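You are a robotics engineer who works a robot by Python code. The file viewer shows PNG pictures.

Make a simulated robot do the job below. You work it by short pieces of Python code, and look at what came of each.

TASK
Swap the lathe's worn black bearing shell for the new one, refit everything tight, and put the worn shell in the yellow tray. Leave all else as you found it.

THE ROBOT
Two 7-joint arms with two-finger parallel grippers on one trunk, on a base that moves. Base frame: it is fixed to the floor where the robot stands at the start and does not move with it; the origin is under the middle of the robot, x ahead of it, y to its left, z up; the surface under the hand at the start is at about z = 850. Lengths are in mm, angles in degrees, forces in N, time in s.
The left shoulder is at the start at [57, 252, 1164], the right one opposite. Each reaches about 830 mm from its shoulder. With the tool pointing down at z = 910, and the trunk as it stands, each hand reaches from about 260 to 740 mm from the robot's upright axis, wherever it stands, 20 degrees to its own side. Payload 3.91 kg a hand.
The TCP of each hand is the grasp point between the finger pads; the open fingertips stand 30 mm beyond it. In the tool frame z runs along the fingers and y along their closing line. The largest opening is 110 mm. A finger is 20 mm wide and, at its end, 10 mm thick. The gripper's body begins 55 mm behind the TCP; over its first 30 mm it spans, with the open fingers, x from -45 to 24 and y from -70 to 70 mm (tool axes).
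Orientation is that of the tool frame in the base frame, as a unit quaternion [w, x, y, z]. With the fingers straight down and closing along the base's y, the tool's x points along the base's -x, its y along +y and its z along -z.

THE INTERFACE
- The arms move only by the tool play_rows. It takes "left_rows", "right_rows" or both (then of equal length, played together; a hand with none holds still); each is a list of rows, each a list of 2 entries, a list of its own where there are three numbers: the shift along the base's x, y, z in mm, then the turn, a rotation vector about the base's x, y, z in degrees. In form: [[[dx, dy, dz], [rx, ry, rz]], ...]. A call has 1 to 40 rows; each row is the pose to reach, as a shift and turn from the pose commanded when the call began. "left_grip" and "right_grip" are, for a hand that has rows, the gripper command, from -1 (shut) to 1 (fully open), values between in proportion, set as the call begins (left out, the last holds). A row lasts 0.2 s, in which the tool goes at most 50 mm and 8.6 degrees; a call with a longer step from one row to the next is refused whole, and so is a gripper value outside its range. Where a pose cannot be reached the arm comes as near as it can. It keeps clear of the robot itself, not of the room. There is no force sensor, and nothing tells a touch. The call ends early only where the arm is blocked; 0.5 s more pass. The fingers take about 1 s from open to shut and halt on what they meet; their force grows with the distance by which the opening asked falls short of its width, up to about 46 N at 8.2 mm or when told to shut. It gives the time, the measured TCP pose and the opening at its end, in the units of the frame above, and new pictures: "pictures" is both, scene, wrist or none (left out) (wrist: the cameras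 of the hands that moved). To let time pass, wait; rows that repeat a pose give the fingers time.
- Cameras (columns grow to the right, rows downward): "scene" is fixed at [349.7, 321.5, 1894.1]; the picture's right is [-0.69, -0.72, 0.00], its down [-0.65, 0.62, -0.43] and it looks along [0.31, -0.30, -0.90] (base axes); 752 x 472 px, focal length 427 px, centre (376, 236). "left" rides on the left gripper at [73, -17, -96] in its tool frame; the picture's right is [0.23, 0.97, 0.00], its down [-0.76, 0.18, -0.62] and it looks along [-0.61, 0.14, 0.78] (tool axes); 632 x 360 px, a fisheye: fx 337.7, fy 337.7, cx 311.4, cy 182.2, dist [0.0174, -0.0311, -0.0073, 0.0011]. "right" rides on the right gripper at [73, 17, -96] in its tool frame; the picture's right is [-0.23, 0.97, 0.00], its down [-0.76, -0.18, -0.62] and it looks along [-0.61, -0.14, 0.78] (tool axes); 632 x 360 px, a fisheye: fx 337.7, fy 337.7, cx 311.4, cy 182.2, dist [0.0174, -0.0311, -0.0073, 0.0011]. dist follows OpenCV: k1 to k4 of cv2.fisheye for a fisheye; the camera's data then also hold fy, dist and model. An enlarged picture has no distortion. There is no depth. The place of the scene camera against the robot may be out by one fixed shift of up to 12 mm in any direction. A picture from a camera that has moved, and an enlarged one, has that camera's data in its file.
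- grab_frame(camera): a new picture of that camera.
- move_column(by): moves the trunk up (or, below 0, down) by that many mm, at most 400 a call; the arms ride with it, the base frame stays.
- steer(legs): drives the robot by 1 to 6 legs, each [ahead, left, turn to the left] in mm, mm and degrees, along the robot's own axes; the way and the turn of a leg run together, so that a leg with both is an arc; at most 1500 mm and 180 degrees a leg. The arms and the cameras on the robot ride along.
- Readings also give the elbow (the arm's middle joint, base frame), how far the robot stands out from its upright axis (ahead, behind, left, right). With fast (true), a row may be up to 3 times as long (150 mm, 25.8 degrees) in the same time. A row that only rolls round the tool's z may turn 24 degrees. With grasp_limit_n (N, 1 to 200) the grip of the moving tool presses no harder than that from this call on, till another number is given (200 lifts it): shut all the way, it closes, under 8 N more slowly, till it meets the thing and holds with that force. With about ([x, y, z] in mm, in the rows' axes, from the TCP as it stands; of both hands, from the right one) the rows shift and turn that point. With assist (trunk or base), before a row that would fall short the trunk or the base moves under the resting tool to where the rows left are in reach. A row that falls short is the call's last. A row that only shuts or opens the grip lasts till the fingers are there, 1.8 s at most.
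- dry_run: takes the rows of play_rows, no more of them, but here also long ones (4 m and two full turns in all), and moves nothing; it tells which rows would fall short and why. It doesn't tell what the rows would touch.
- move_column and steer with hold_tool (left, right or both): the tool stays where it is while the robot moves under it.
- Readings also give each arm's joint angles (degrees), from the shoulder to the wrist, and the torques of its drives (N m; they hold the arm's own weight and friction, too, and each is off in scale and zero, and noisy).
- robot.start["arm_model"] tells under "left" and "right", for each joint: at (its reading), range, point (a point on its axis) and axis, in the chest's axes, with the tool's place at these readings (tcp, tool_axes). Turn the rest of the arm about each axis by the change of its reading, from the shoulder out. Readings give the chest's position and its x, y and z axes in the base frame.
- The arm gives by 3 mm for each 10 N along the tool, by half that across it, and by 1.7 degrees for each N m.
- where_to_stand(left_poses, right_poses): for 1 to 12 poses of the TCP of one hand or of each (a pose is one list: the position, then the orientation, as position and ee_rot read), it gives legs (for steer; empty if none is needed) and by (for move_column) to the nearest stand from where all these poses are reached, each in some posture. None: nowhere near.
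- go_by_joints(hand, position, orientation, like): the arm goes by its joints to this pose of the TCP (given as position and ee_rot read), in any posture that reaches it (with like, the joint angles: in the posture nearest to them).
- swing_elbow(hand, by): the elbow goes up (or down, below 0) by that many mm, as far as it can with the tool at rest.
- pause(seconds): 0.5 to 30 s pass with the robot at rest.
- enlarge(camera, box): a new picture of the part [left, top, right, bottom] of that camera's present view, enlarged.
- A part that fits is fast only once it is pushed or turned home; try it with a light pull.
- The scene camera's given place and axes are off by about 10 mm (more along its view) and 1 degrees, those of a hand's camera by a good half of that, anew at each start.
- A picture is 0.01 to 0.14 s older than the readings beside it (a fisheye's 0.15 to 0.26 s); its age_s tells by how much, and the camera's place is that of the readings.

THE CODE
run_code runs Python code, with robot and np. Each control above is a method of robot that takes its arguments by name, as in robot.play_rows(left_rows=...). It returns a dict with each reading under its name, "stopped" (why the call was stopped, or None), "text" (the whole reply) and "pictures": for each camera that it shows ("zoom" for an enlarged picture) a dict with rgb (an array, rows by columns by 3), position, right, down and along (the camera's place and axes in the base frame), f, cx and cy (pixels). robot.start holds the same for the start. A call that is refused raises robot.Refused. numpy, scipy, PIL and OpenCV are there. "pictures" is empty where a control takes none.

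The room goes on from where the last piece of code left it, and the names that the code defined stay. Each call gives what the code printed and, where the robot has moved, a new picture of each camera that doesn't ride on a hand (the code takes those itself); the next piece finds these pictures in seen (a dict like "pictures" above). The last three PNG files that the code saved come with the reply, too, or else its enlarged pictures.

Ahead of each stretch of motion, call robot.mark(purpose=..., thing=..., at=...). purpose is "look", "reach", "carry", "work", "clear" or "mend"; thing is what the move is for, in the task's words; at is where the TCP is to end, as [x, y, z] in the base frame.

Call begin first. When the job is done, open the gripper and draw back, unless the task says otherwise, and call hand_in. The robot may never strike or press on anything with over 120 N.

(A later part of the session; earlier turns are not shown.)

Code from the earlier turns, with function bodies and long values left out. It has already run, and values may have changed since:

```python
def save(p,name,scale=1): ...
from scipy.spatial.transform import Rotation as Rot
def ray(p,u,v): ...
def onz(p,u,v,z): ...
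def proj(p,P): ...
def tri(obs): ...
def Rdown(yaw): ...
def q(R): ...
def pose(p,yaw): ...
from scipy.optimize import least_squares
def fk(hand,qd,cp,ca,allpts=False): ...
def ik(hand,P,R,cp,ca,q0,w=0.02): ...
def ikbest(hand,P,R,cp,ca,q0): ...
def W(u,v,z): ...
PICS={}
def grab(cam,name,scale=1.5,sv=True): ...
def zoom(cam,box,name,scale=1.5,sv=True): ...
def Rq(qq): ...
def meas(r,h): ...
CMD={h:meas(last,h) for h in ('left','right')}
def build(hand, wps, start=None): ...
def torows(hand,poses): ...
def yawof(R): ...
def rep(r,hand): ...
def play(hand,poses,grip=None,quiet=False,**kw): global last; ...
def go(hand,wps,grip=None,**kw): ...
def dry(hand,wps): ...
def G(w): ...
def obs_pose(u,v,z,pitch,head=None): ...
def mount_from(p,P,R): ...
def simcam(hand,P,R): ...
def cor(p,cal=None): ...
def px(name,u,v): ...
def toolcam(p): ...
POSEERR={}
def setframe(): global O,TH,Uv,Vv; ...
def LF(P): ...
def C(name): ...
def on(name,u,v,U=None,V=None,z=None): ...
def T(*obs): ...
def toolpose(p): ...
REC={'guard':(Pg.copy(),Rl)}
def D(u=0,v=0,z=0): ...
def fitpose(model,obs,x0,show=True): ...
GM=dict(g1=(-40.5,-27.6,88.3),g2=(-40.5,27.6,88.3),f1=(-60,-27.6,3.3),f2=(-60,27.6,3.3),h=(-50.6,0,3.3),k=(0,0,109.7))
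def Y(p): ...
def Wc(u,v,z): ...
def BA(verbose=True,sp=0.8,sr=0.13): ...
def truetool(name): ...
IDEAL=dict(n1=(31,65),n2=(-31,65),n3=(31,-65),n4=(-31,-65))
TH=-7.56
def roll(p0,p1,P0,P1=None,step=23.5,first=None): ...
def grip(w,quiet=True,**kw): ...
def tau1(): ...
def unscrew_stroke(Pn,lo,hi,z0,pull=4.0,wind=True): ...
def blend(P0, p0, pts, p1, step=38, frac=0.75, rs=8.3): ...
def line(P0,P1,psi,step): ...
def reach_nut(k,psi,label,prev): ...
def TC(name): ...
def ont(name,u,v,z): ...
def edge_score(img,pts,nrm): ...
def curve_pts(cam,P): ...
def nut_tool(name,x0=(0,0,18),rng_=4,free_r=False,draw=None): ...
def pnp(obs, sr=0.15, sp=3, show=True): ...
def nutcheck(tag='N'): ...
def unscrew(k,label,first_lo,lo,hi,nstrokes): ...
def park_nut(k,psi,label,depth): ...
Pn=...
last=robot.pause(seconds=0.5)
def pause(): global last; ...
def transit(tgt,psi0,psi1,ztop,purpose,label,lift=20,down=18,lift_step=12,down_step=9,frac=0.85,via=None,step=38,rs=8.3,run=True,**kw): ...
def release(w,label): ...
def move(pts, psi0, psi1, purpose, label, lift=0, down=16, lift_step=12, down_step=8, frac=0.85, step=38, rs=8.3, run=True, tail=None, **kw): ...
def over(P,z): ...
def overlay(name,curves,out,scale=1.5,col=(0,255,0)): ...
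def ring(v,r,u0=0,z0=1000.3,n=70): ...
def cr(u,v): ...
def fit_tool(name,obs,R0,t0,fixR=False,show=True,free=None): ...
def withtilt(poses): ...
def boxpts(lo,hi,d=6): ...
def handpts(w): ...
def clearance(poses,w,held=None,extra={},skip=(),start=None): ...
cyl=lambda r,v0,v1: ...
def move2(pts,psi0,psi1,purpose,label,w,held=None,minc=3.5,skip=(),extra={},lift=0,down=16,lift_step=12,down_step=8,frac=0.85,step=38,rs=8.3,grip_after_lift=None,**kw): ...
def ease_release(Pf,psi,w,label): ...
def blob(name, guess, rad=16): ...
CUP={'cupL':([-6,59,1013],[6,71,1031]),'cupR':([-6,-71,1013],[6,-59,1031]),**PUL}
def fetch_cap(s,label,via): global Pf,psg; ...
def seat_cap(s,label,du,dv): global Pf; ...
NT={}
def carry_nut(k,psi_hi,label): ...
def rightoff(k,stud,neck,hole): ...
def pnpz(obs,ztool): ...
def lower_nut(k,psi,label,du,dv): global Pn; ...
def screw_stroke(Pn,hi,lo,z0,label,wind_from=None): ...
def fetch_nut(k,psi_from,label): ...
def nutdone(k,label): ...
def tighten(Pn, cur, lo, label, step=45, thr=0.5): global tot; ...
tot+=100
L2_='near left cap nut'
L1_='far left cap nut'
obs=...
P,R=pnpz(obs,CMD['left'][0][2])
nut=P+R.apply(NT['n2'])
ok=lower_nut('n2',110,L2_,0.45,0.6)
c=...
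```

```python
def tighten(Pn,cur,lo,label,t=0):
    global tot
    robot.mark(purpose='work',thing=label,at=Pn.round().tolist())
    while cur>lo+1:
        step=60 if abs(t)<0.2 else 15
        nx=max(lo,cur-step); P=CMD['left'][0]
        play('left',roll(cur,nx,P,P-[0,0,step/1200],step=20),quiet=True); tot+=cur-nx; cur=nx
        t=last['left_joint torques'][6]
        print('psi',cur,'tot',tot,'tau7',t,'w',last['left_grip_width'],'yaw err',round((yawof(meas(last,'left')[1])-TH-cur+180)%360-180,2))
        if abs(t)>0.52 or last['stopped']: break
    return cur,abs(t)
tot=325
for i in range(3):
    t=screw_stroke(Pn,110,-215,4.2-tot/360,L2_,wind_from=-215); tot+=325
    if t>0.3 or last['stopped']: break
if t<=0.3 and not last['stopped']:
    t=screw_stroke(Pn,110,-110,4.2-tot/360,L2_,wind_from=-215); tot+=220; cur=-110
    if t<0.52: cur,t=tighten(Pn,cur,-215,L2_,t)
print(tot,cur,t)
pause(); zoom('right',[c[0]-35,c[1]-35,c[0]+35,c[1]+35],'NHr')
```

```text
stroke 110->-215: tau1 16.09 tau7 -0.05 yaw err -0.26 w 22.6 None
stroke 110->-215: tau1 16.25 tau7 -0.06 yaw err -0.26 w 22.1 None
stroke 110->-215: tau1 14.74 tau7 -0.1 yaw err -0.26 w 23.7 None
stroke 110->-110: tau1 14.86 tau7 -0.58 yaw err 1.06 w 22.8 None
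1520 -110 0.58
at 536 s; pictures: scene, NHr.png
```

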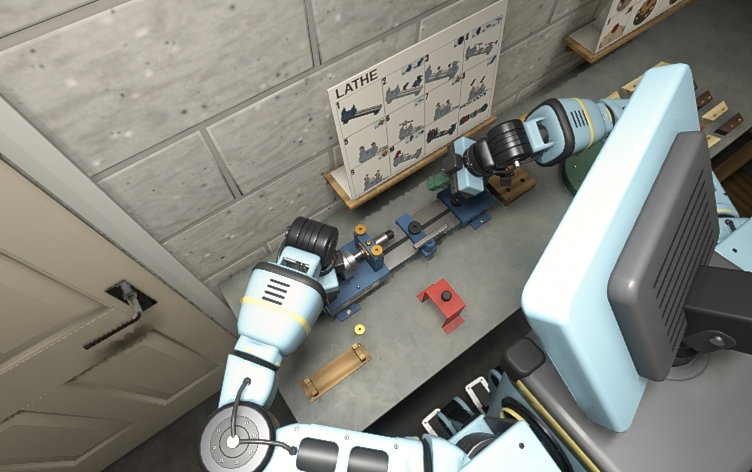

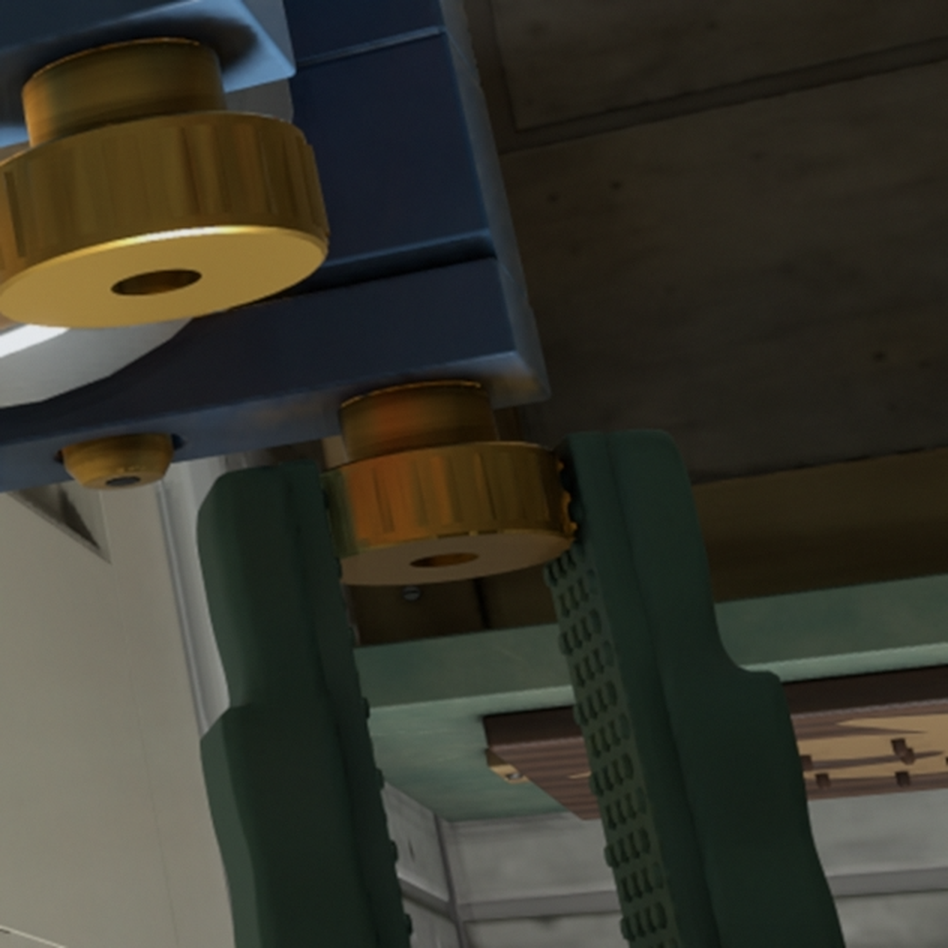

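```python
P=CMD['left'][0]
robot.mark(purpose='work',thing=L2_,at=P.round().tolist())
play('left',roll(-110,-120,P,P,step=6)); t=abs(last['left_joint torques'][6]); w=last['left_grip_width']; print(t,w)
if t>0.45 and w>23.0:
    nutdone('n2',L2_)
    ok=fetch_nut('n1',-120,L1_); print(ok, last['left_grip_width'], NT)
```

```text
t=536.9 left P=[ 636.9  202.  1064. ] err=[-0.03 -0.18  0.  ] rot_err=[-0.15  0.05  1.05] yaw=-126.5 w=24.0 stopped=None
   q=[108.  54. -96. 107.  93. -88. -64.] tau=[14.49, -1.56, 6.9, -0.56, -0.02, -0.24, -0.46]
0.46 24.0
t=541.3 left P=[551.8 191.1 887.2] err=[ 0.17 -0.12 -0.9 ] rot_err=[0.01 0.11 0.11] yaw=-7.5 w=34.8 stopped=None
   q=[  92.   54. -109.  118.   71.  -69.   70.] tau=[14.07, 1.2, 6.33, 1.39, -0.07, 0.01, -0.02]
nut on bench [ 0.01  0.55 17.8 ] -3.45
   nut in tool at z=18: [ 0.2  -0.11] r [12.19  3.37] score -3.29  by size [ 0.73 -0.26 17.17]
True 23.2 {'n4': array([-0.22, -0.11, 17.94]), 'n3': array([ 0.65, -0.19, 17.63]), 'n2': array([ 0.58, -0.15, 18.02]), 'n1': array([ 0.46, -0.18, 17.58])}
at 543 s; pictures: scene, 689_zoom.png, 692_zoom.png
```

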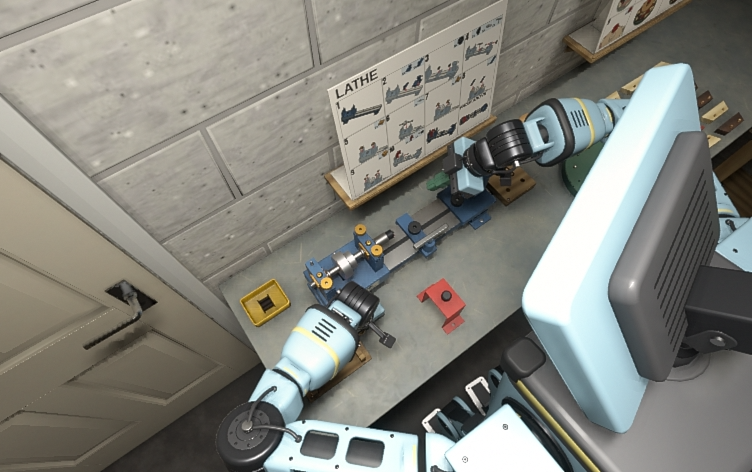

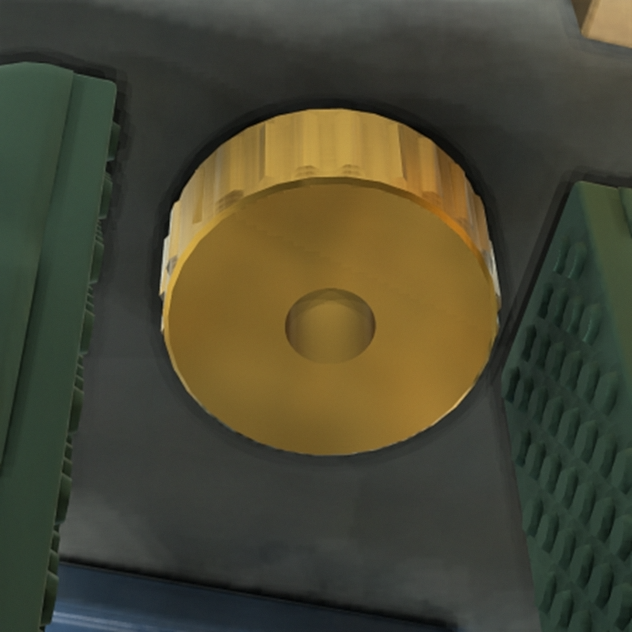

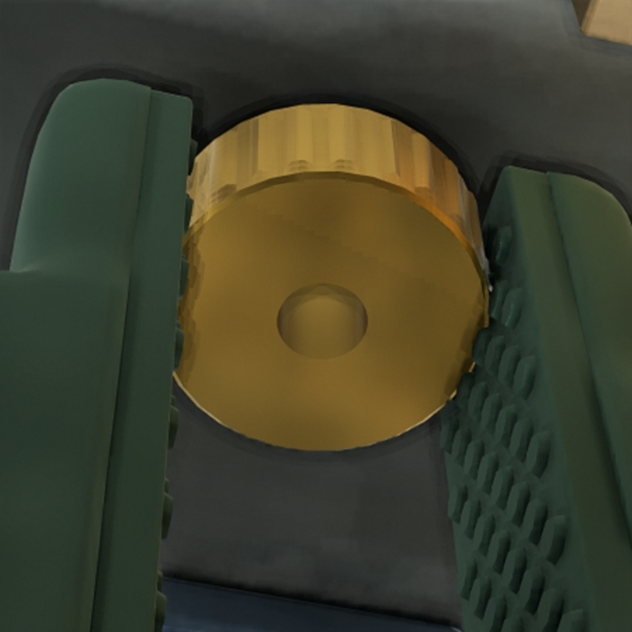

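```python
ok=carry_nut('n1',117,L1_); print(ok); POSEERR.pop('NHr',None); POSEERR.pop('NH',None)
```

```text
t=547.5 left P=[ 698.2  193.3 1082.8] err=[ 0.39 -0.03  1.82] rot_err=[-0.23 -0.12  0.1 ] yaw=109.5 w=23.2 stopped=None
   q=[112.  46. -99.  92.  97. -87. 163.] tau=[18.34, -0.68, 7.73, -1.33, -0.07, -0.01, -0.09]
True
at 548 s; pictures: scene, NH.png, NHr.png
```

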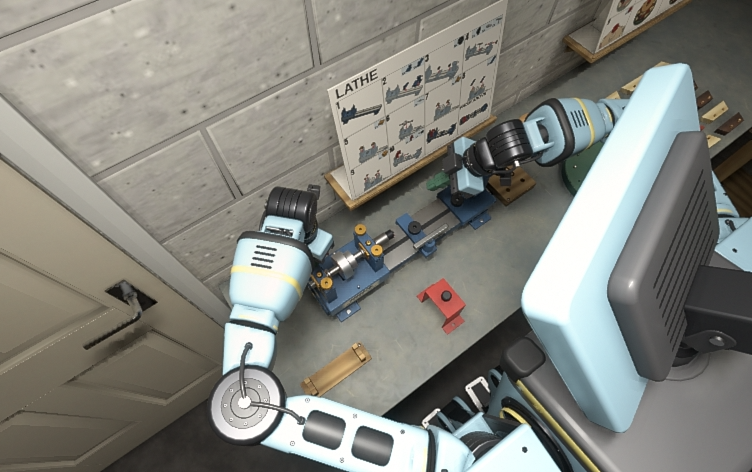

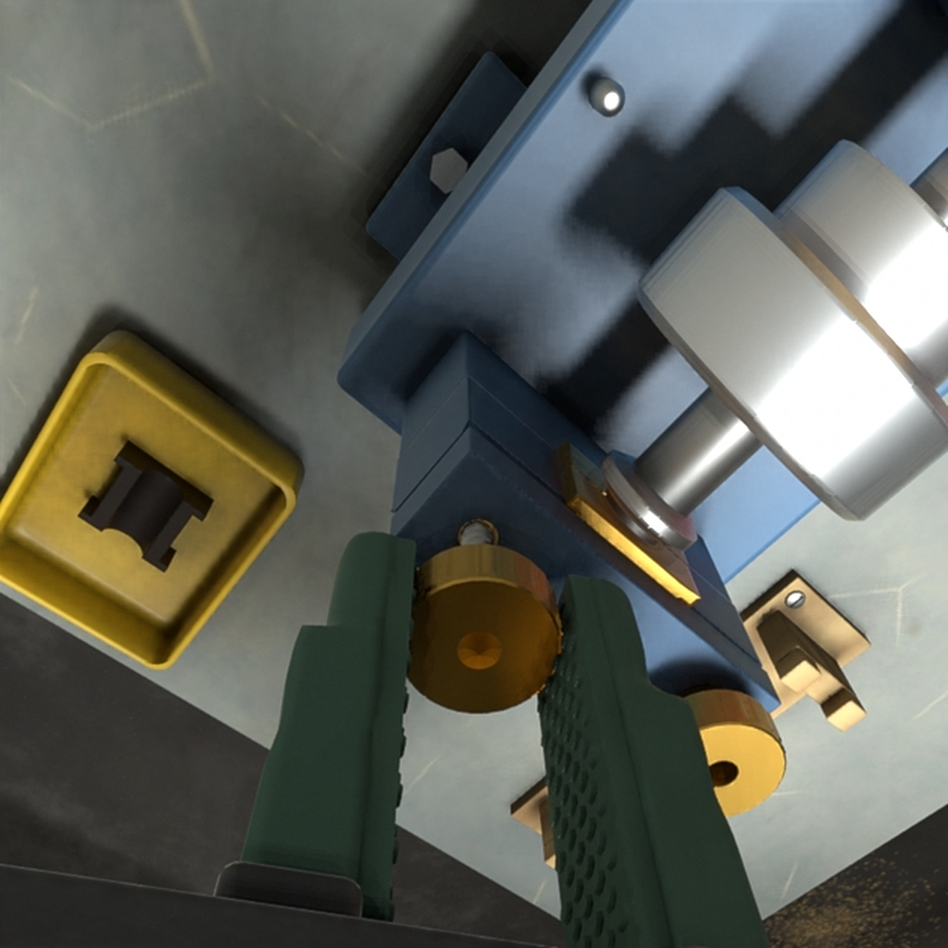

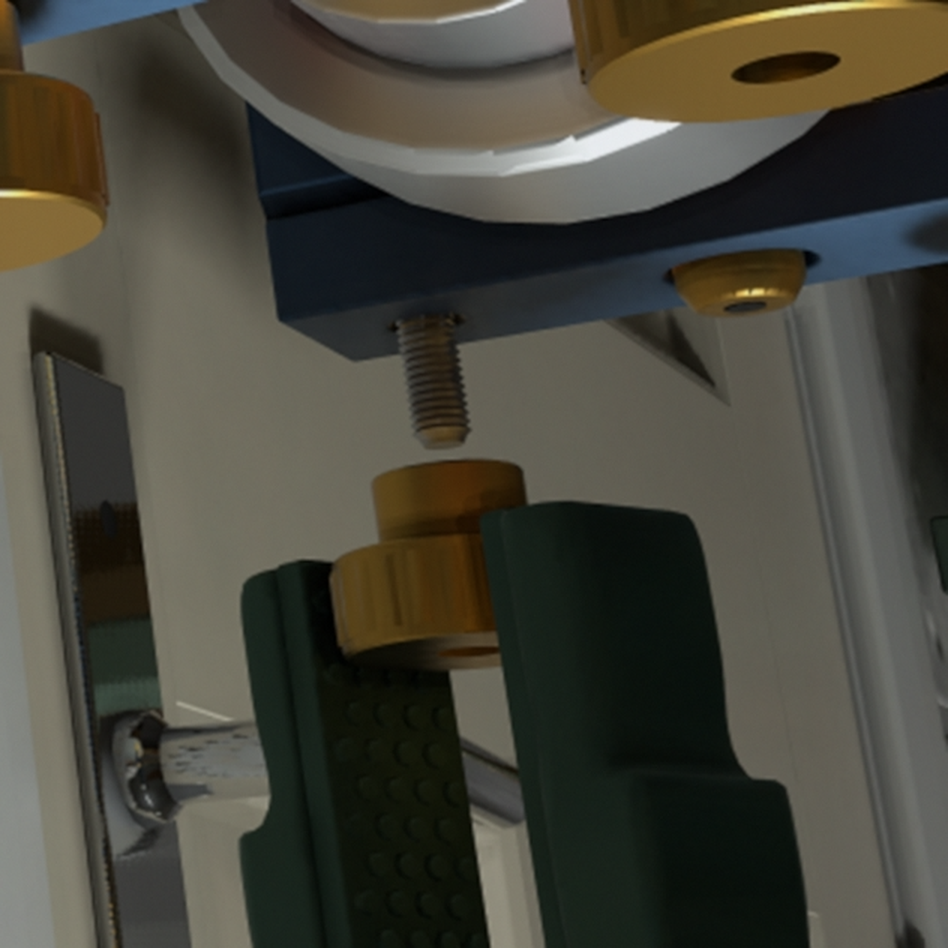

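```python
rightoff('n1',[(427,322),(442,432)],(448,477),(473,651))
obs=[('NH',(-31,65,1046.45),722,773),('NH',(51.1,0,963.5),611,100),('NH',(42.4,53.3,951),467,332),('NH',(42.4,53.3,986),469,375)]
P,R=pnpz(obs,CMD['left'][0][2]+0.6)
nut=P+R.apply(NT['n1']); print('nut',LF(nut), 'ideal',IDEAL['n1'])
print('cmd nut',LF(CMD['left'][0]+Y(117).apply(NT['n1'])))
print(on('NH',478,537,z=1026.3))
```

```text
stud [array([  30.36,   65.  , 1025.77]), array([  30.53,   65.  , 1038.4 ])] neck [  30.61   65.   1043.5 ] hole [  30.75   65.   1062.89]
res [-0.1  1.6  0.3 -1.1  0.  -1.2 -0.2  1.6]
nut [  31.5    64.88 1064.06] ideal (31, 65)
cmd nut [  30.23   64.7  1063.4 ]
[  31.01   64.64 1026.3 ]
at 548 s; pictures: none, as the robot has not moved
```

```python
ok=lower_nut('n1',117,L1_,0.0,0.2)
if ok:
    robot.mark(purpose='work',thing=L1_,at=(Pn+[0,0,1.4]).round().tolist())
    play('left',line(Pn+[0,0,8],Pn+[0,0,2],117,3)+roll(117,-207,Pn+[0,0,2],Pn+[0,0,1.3],first=[12]))
    print(tau1(), last['left_joint torques'], last['left_grip_width'])
    pause()
    c=proj(cor(grab('right','tmp',sv=False)),W(*IDEAL['n1'],1036)); zoom('right',[c[0]-35,c[1]-35,c[0]+35,c[1]+35],'NHr')
```

```text
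t=549.3 left P=[ 698.1  193.7 1072.4] err=[0.27 0.17 0.52] rot_err=[-0.13 -0.19  0.1 ] yaw=109.5 w=23.2 stopped=None
   q=[111.  46. -99.  92.  96. -87. 163.] tau=[18.58, -0.3, 7.92, -1.23, -0.07, 0.13, -0.03]
t=553.0 left P=[ 697.7  192.8 1067.2] err=[-0.13 -0.73  2.02] rot_err=[ 0.04 -0.25  0.26] yaw=145.7 w=22.3 stopped=None
   q=[ 106.   47.  -93.   92.   92.  -90. -160.] tau=[15.88, 0.26, 6.35, -0.85, 0.08, -0.4, -0.1]
15.88 [15.88, 0.26, 6.35, -0.85, 0.08, -0.4, -0.1] 22.3
at 554 s; pictures: scene, NHr.png
```

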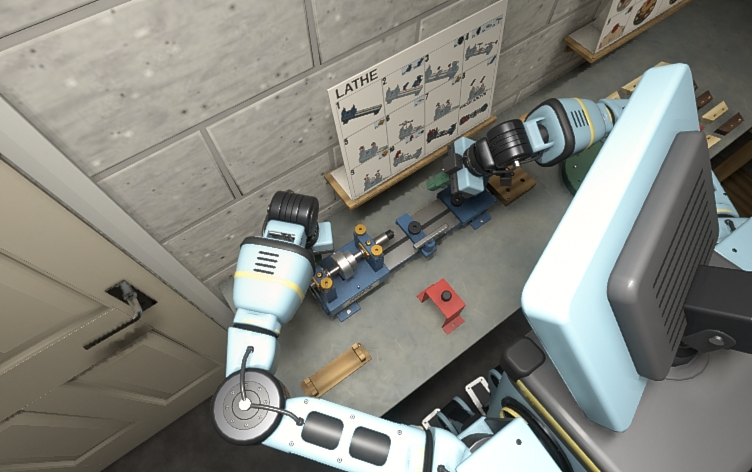

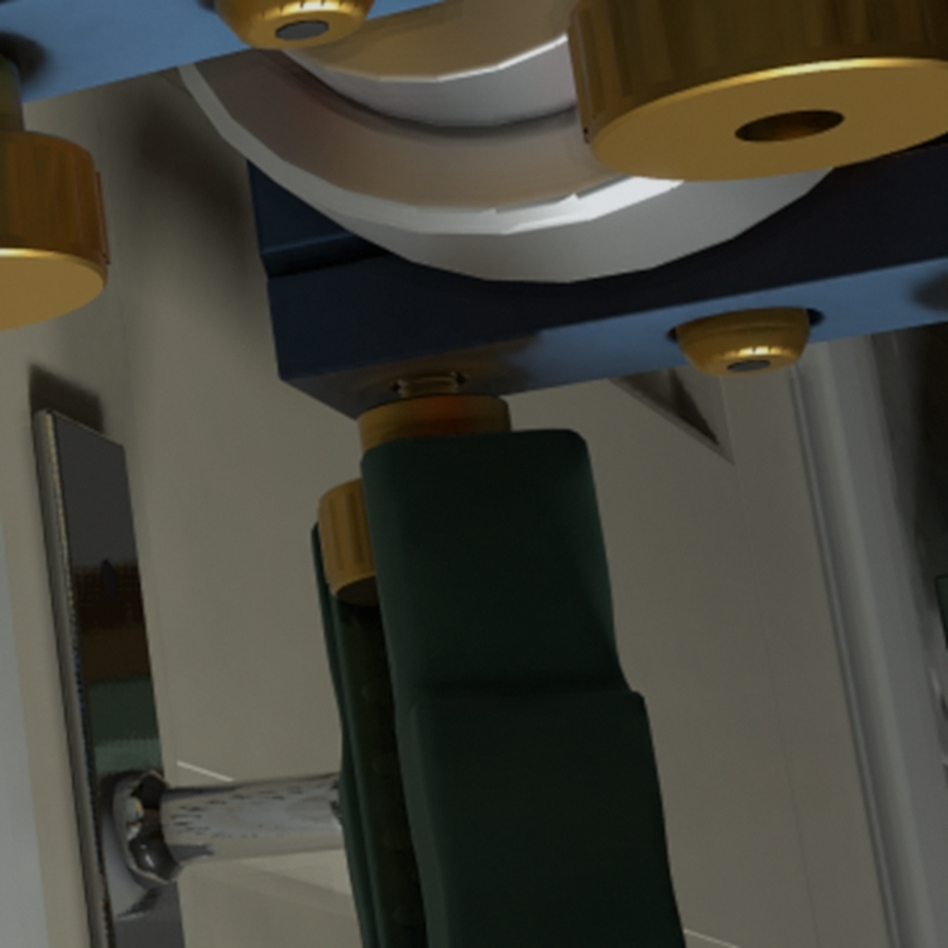

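```python
tot=324
for i in range(3):
    t=screw_stroke(Pn,117,-207,4.2-tot/360,L1_,wind_from=-207); tot+=324
    if t>0.3 or last['stopped']: break
if t<=0.3 and not last['stopped']:
    t=screw_stroke(Pn,117,-110,4.2-tot/360,L1_,wind_from=-207); tot+=227; cur=-110
    if t<0.52: cur,t=tighten(Pn,cur,-207,L1_,t)
print(tot,cur,t)
pause(); zoom('right',[c[0]-35,c[1]-35,c[0]+35,c[1]+35],'NHr')
```

```text
stroke 117->-207: tau1 18.76 tau7 -0.16 yaw err 0.01 w 22.1 None
stroke 117->-207: tau1 18.19 tau7 -0.03 yaw err 0.01 w 22.5 None
stroke 117->-207: tau1 18.38 tau7 0.02 yaw err -0.13 w 22.8 None
stroke 117->-110: tau1 17.83 tau7 -0.49 yaw err 1.16 w 23.5 None
psi -125 tot 1538 tau7 -0.15 w 23.7 yaw err 0.21
psi -185 tot 1598 tau7 -0.24 w 22.0 yaw err 0.16
psi -200 tot 1613 tau7 -0.57 w 23.5 yaw err 0.85
1613 -200 0.57
at 587 s; pictures: scene, NHr.png
```

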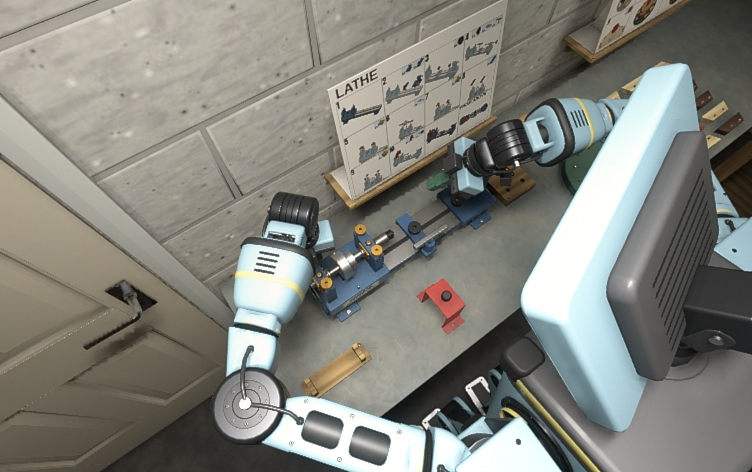

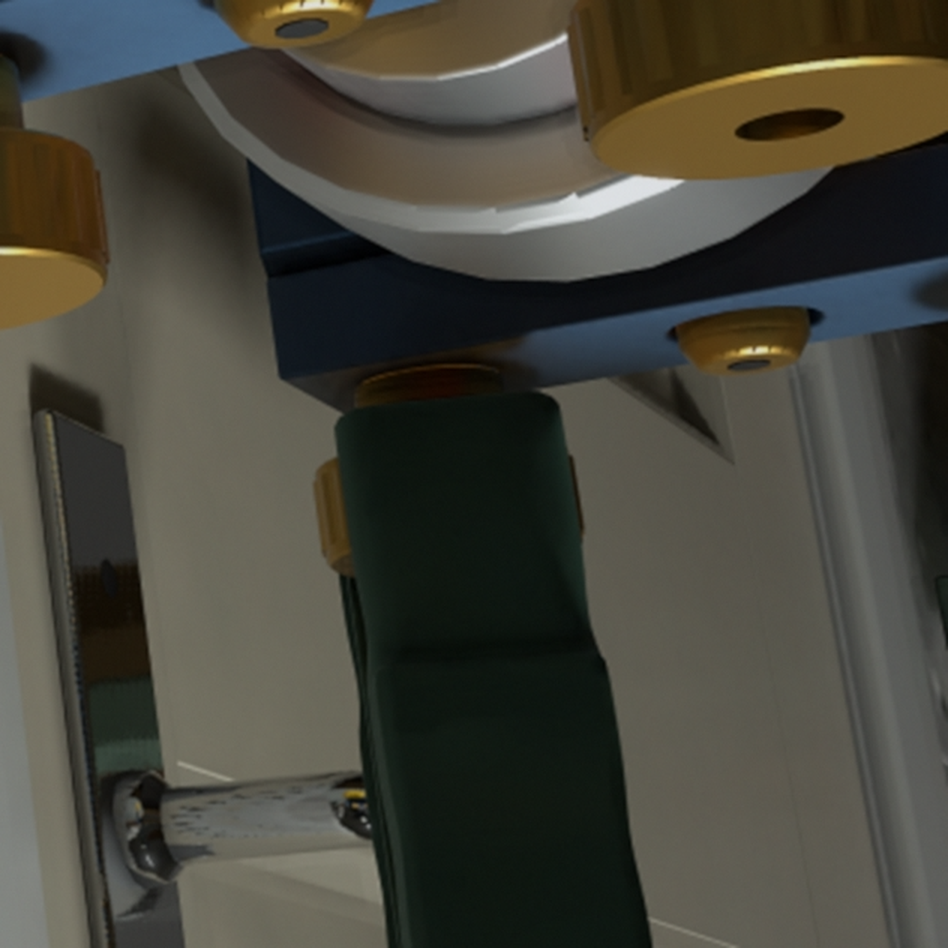

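```python
print(GM); print(REC['guard'])
print([k for k in PICS.keys()])
zoom('scene',[405,265,485,345],'GS')
```

```text
{'g1': (-40.5, -27.6, 88.3), 'g2': (-40.5, 27.6, 88.3), 'f1': (-60, -27.6, 3.3), 'f2': (-60, 27.6, 3.3), 'h': (-50.6, 0, 3.3), 'k': (0, 0, 109.7)}
(array([ 659.1,  132.2, 1073.5]), Rotation.from_matrix(array([[-0.99,  0.13,  0.  ],
                            [ 0.13,  0.99,  0.  ],
                            [ 0.  ,  0.  , -1.  ]])))
['z2', 'z3', 'z4', 'zl', 'zl2', 'zr', 'L0', 'R0', 'L1', 'R1', 'L1a', 'L1b', 'R1a', 'R2', 'L2', 'R2a', 'L2a', 'L2b', 'L2c', 'FL', 'FR', 'S', 'L3', 'R3a', 'L3a', 'L3b', 'L3c', 'tmp', 'G0', 'L4', 'R4', 'G1', 'L5', 'G2', 'G3', 'R5a', 'S5', 'L6', 'S6', 'L7', 'R7a', 'L7a', 'L7b', 'L7c', 'N0', 'N1', 'R8a', 'R9a', 'N2', 'N3', 'L8', 'N4', 'R10', 'R10a', 'L9', 'L9a', 'N', 'N5', 'N6', 'L10', 'L10a', 'L10b', 'C1', 'C1r', 'capL_g', 'capL_up', 'C2r', 'capL_p', 'capL_rel', 'C3', 'capR_g', 'capR_p', 'capR_rel', 'U1', 'shL_g', 'shL_p', 'L11', 'shL_rel', 'U2', 'shR_g', 'shR_p', 'L12', 'S7', 'L12a', 'shR_rel', 'SP0', 'SP1', 'sp_g', 'sp_g_full', 'sp_up', 'R11', 'sp_p_full', 'sp_p', 'sp_rel', 'W0', 'ls_g', 'ls_g_full', 'ls_up', 'R12', 'L13', 'L13a', 'NS0', 'S8', 'L14', 'L15', 'NS1', 'NS2', 'NS3', 'L16', 'NS4', 'NS4r', 'NS5r', 'NS5', 'NS6r', 'NS7r', 'sp_re', 'NS8r', 'S9', 'sp_g2', 'sp_h', 'sp_hr', 'sp_in', 'sp_inr', 'shR_re', 'shR_g2', 'shR_h', 'shR_hr', 'shR_in', 'shR_inr', 'shL_re', 'shL_h', 'shL_hr', 'shL_in', 'shL_inr', 'capL_re', 'capL_h', 'capL_hr', 'capL_in', 'capR_re', 'capR_h', 'capR_hr', 'capR_in', 'capR_inr', 'NP', 'NG', 'NH', 'NHr', 'T1', 'K0', 'T2', 'K1', 'T3', 'K2', 'NB2']
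at 587 s; pictures: GS.png
```

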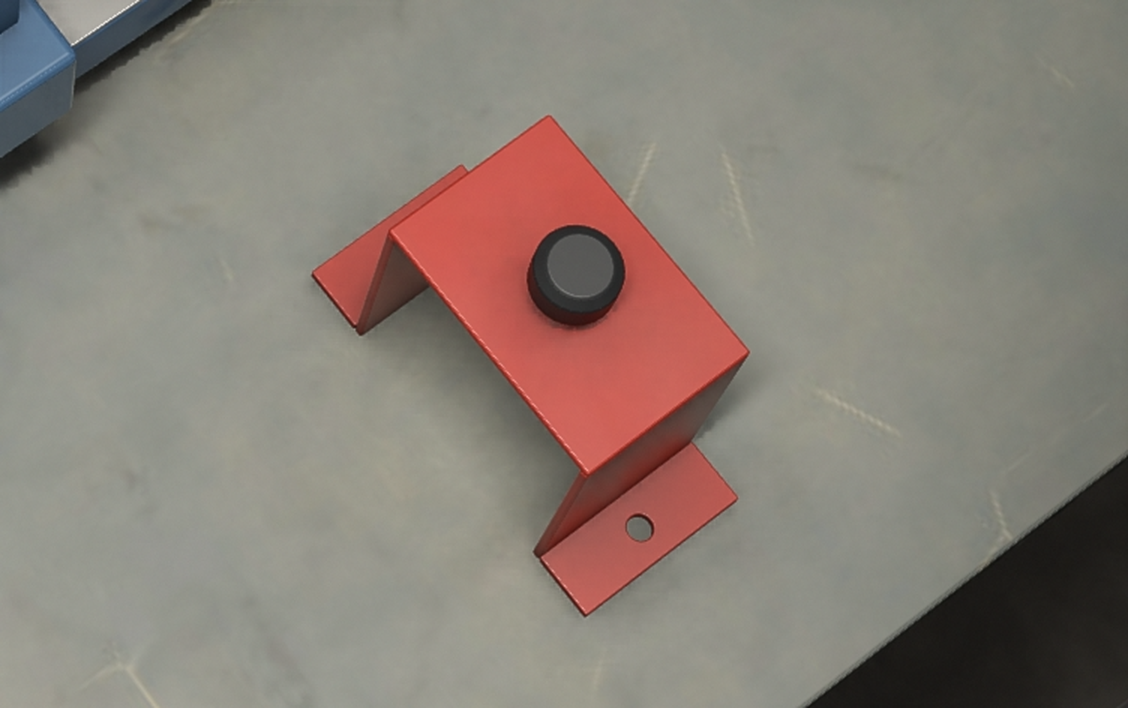

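```python
GM.update({'g3':(40.5,-27.6,88.3),'g4':(40.5,27.6,88.3),'f3':(60,-27.6,3.3),'f4':(60,27.6,3.3)})
obs={'GS':{'g1':(749,352),'g2':(589,474),'g3':(550,115),'g4':(390,233),'f1':(738,497),'f2':(586,615),'f3':(463,165),'f4':(312,274),'h':(640,527),'k':(580,266)}}
def fitflat(model,obs,x0,z):
    def f(x):
        R=Rot.from_euler('z',x[2],degrees=True); res=[]
        for n,d in obs.items():
            ks=list(d); res.append((np.atleast_2d(proj(C(n),R.apply([model[k] for k in ks])+[x[0],x[1],z]))-np.array([px(n,*d[k]) for k in ks])).ravel())
        return np.concatenate(res)
    s=least_squares(f,x0); print('res',s.fun.round(1)); return s.x
xg=fitflat(GM,obs,[455,8,TH],850.6); print(xg, xg[2]-TH, LF(np.r_[xg[:2],851]))
save(PICS['G0'],'G0.png',1.5); save(PICS['G1'],'G1.png',1.5)
```

```text
res [ 0.   0.5 -1.   1.1 -0.8  0.9 -0.7 -0.4 -0.4 -1.1  0.3 -2.   0.5  0.9
  2.1  0.1  0.2 -0.5 -0.1  0.6]
[457.01   6.    -6.92] 0.63774213155137 [-184.2  -152.36  851.  ]
at 587 s; pictures: G0.png, G1.png
```

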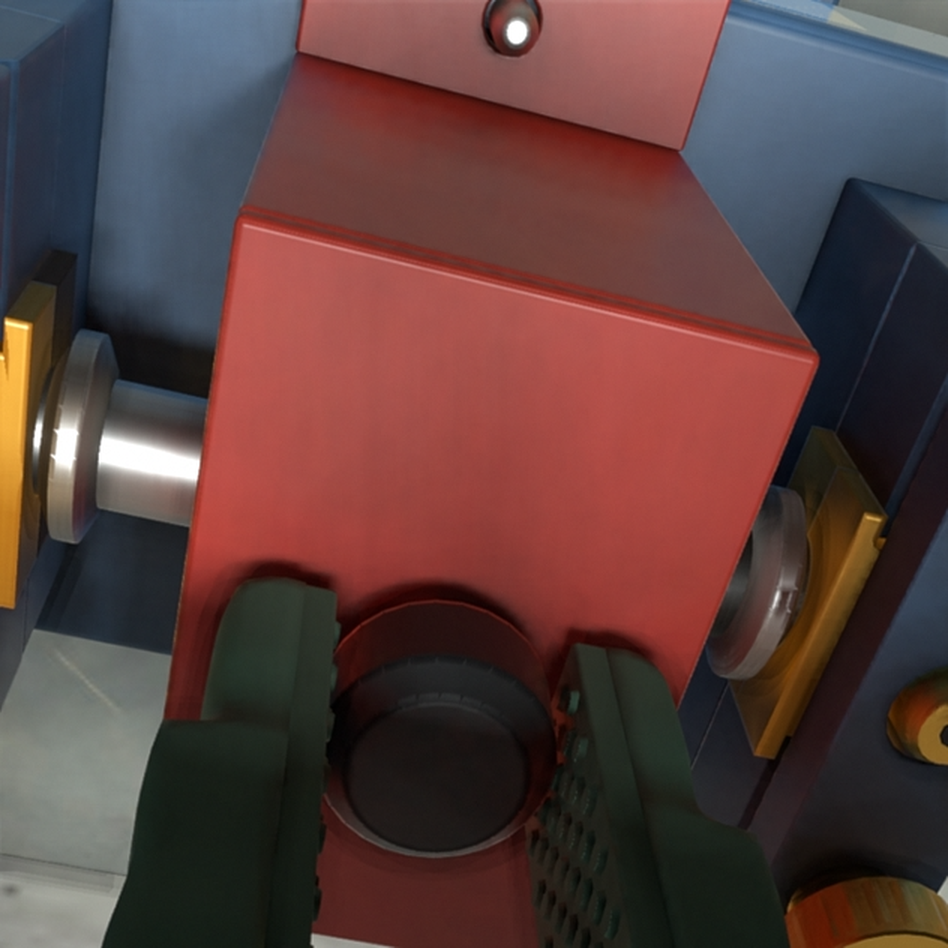

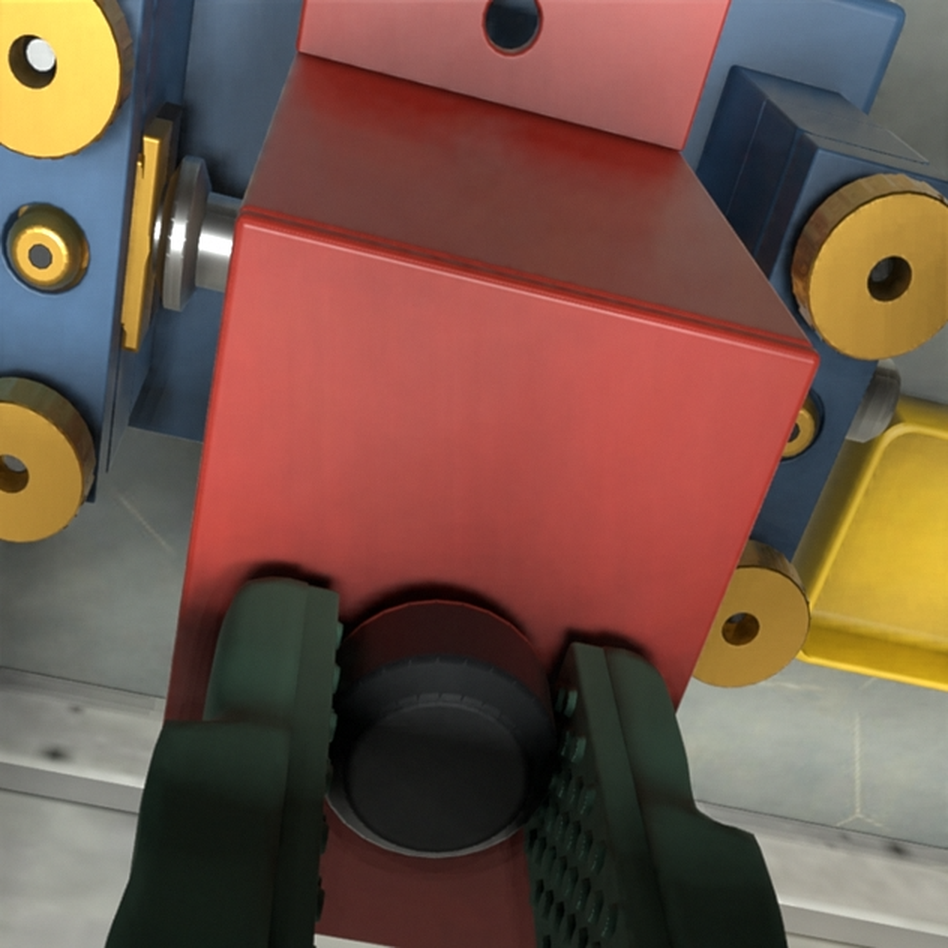

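```python
LG='red pulley guard'
nutdone('n1',L1_)
Pc=CMD['left'][0]; tgtG=np.array([455.6,6.7,973.2])
ok=move2([over(Pc,1102),Wc(-75,-42,1102),over(tgtG,1025),tgtG],-200,0.5,'reach',LG,48,lift=20,down=22,extra=CUP,frac=0.8,rs=22,fast=True,step=30,skip=('guardP','knobP'),grip=G(48))
print(ok)
if ok: pause(); zoom('left',[240,0,410,200],'GP')
```

```text
t=592.2 left P=[455.3   5.7 974.4] err=[-0.3 -1.   1.2] rot_err=[ 0.11 -0.01 -0.05] yaw=-7.1 w=48.5 stopped=None
   q=[ 102.   22. -106.  124.   81.  -77.  105.] tau=[15.71, 0.77, 6.29, 0.25, -0.1, 0.07, -0.08]
True
at 593 s; pictures: scene, GP.png
```

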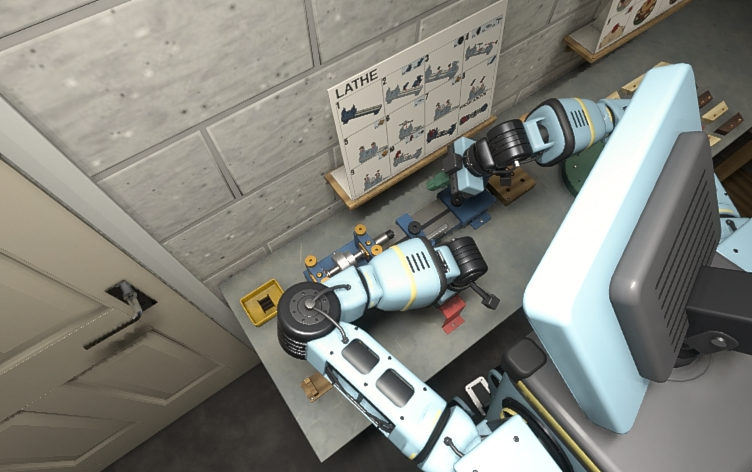

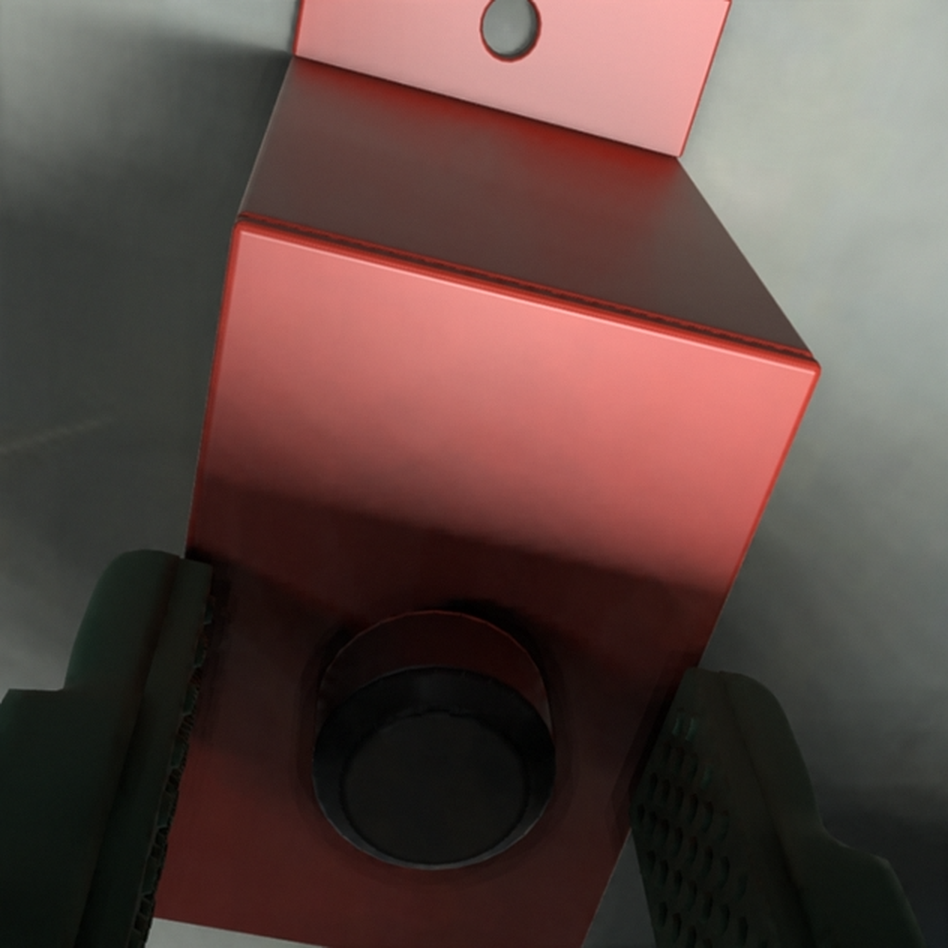

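```python
grip(None); print(last['left_grip_width']); pause(); zoom('left',[240,0,410,200],'GG')
```

```text
22.9
at 594 s; pictures: scene, GG.png
```

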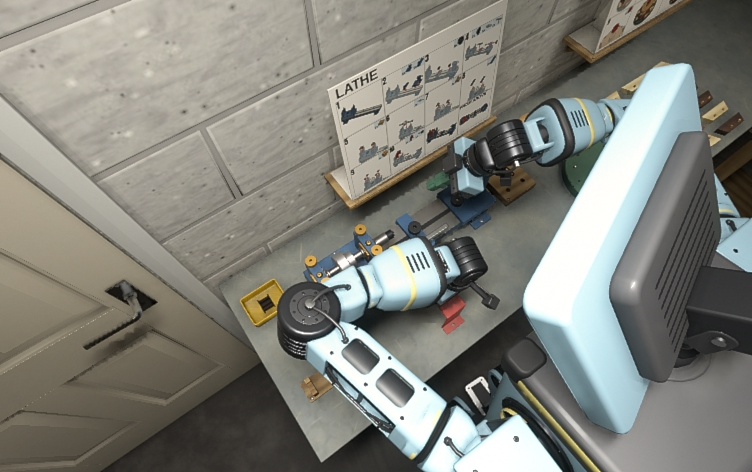

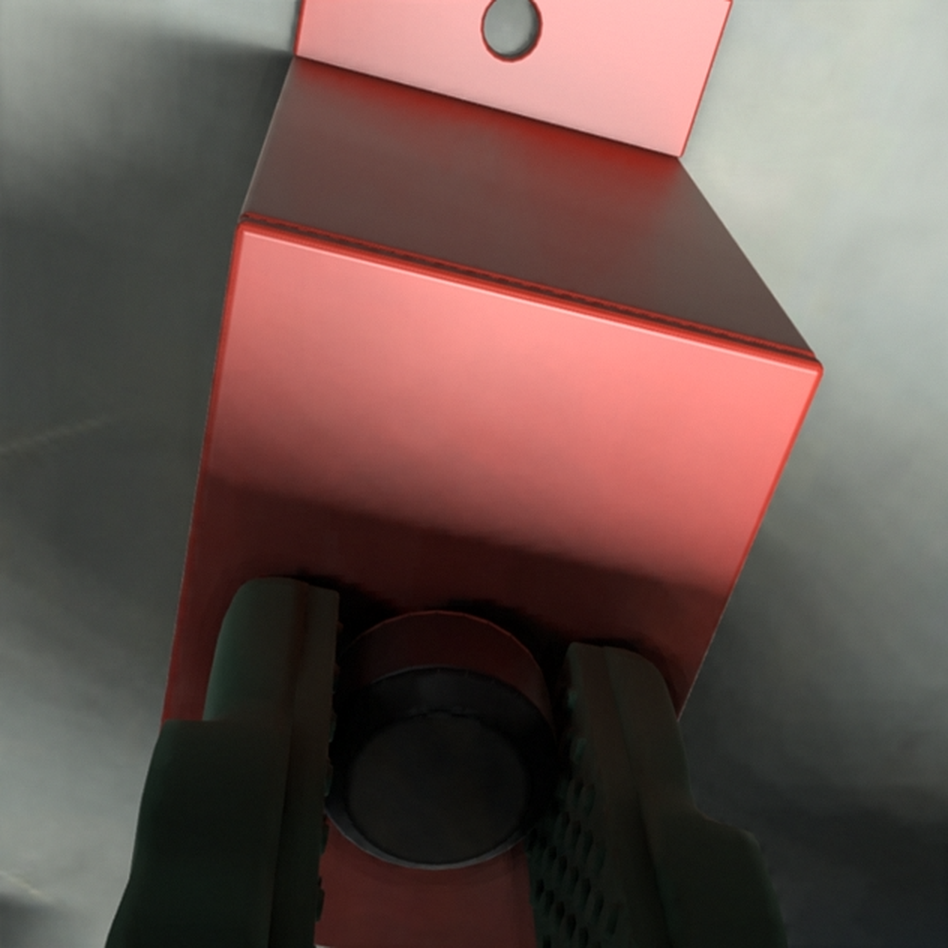

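```python
def gfit(name,pts):
    cam=TC(name); M=np.array([(-40.5,-27.6,87.8),(-40.5,27.6,87.8),(-40.5,-27.6,3.3),(-40.5,27.6,3.3),(-50.6,0,3.3),(0,0,109.7)])
    R0=Rot.from_matrix(np.diag([-1,1,-1.]))
    def f(x):
        X=Rot.from_euler('z',x[3],degrees=True).apply(M)+x[:3]
        return (proj(cam,R0.apply(X))-np.array([px(name,*p) for p in pts])).ravel()
    s=least_squares(f,[0,0,-122,0]); print(name,s.x,s.fun.round(1)); return s.x
a=gfit('G1',[(237,220),(819,358),(300,53),(681,150),(512,24),(436,775)])
b=gfit('GG',[(237,226),(823,369),(297,55),(679,156),(511,28),(439,788)])
print('diff',b-a)
Pg=REC['guard'][0]; print(LF(Pg), CUP)
heldG=np.vstack([boxpts([-60,-27.6,0],[-38,27.6,3.3]),boxpts([38,-27.6,0],[60,27.6,3.3]),boxpts([-40.5,-27.6,0],[-38,27.6,88]),boxpts([38,-27.6,0],[40.5,27.6,88]),boxpts([-40.5,-27.6,85.5],[40.5,27.6,88.3])])
heldG=(heldG+b[:3])*[-1,1,-1]
```

```text
G1 [  -0.19    0.08 -124.31    0.47] [ 1.7 -3.  -0.5 -2.1 -2.8  1.8 -0.4  3.3 -0.4  0.1  1.3  1.8]
GG [   0.04    0.05 -122.51    0.35] [ 0.7 -2.1 -0.7 -3.1 -1.3  2.9  2.   2.7  0.8  0.2 -1.1  1.5]
diff [ 0.22 -0.04  1.8  -0.12]
[  -0.46   -0.67 1073.5 ] {'cupL': ([-6, 59, 1013], [6, 71, 1031]), 'cupR': ([-6, -71, 1013], [6, -59, 1031]), 'pulley': ([-31, -21, 969], [31, 21, 1031.5]), 'capL': ([-43, 53, 1013], [43, 77, 1026.5]), 'capR': ([-43, -77, 1013], [43, -53, 1026.5]), 'nutn4': ([-44, -78, 1026], [-18, -52, 1046.6]), 'nutn3': ([18, -78, 1026], [44, -52, 1046.6]), 'nutn2': ([-44, 52, 1026], [-18, 78, 1046.6]), 'nutn1': ([18, 52, 1026], [44, 78, 1046.6])}
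at 594 s; pictures: none, as the robot has not moved
```

```python
Pc=CMD['left'][0]
tgtP=Pg+D(-0.2,0.0,0); hov=over(tgtP,1089.5)
pts=[Wc(-175,-120,1075),Wc(-135,-5,1172),over(tgtP,1174),hov]
p1=line(Pc,Pc+[0,0,24],0.5,12); p2=blend(Pc+[0,0,24],0.5,pts[:-1]+[hov+[0,0,66]],0.1,frac=0.6,step=30)
p3=line(hov+[0,0,66],hov+[0,0,12],0.1,14)+line(hov+[0,0,12],hov,0.1,6)
print(len(p1+p2+p3), clearance(p2+p3,23,heldG,CUP,('guardP','knobP'),start=p1[-1]))
t=robot.dry_run(left_rows=torows('left',p1+p2+p3))['text']; print(t)
print(np.array([LF(p[0]) for p in p2]).round())
```

```text
24 {'block': (16.2, 21), 'pulley': (6.8, 16), 'nutn4': (19.8, 10)}
every row is in reach
[[-184. -146. 1012.]
 [-182. -139. 1029.]
 [-179. -130. 1049.]
 [-175. -120. 1070.]
 [-170. -103. 1089.]
 [-163.  -84. 1106.]
 [-156.  -63. 1123.]
 [-149.  -42. 1141.]
 [-140.  -22. 1158.]
 [-121.   -7. 1170.]
 [ -95.   -4. 1172.]
 [ -69.   -3. 1173.]
 [ -45.   -2. 1173.]
 [ -24.   -1. 1173.]
 [  -5.   -1. 1170.]
 [  -1.   -1. 1156.]]
at 594 s; pictures: scene
```

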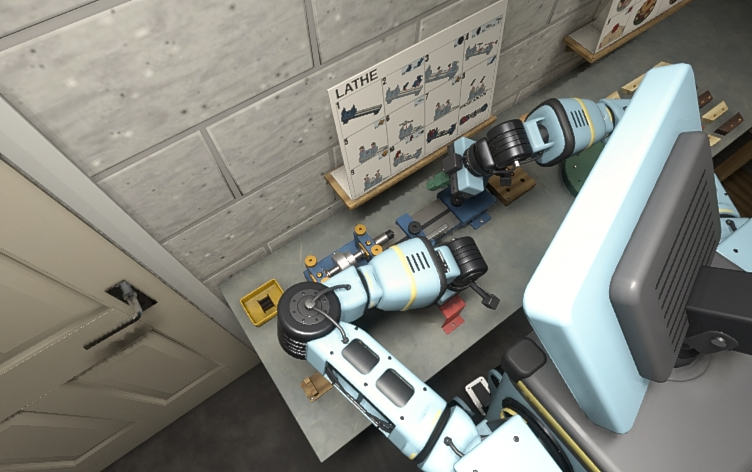

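```python
robot.mark(purpose='carry',thing=LG,at=hov.round().tolist())
play('left',p1+p2+p3); pause()
zoom('left',[240,0,410,200],'GH'); zoom('left',[302,0,362,45],'GHz')
c=proj(cor(grab('right','tmp',sv=False)),W(-51.1,0,962)); zoom('right',[c[0]-25,c[1]-25,c[0]+25,c[1]+25],'GHr')
```

```text
t=599.3 left P=[ 657.4  132.8 1089. ] err=[-1.51  0.58 -0.5 ] rot_err=[ 0.    0.   -0.11] yaw=-7.6 w=22.9 stopped=None
   q=[111.  42. -97.  99.  97. -88.  58.] tau=[18.93, -1.33, 7.98, -1.72, 0.0, 0.01, -0.03]
at 600 s; pictures: scene, GH.png, GHz.png, GHr.png
```

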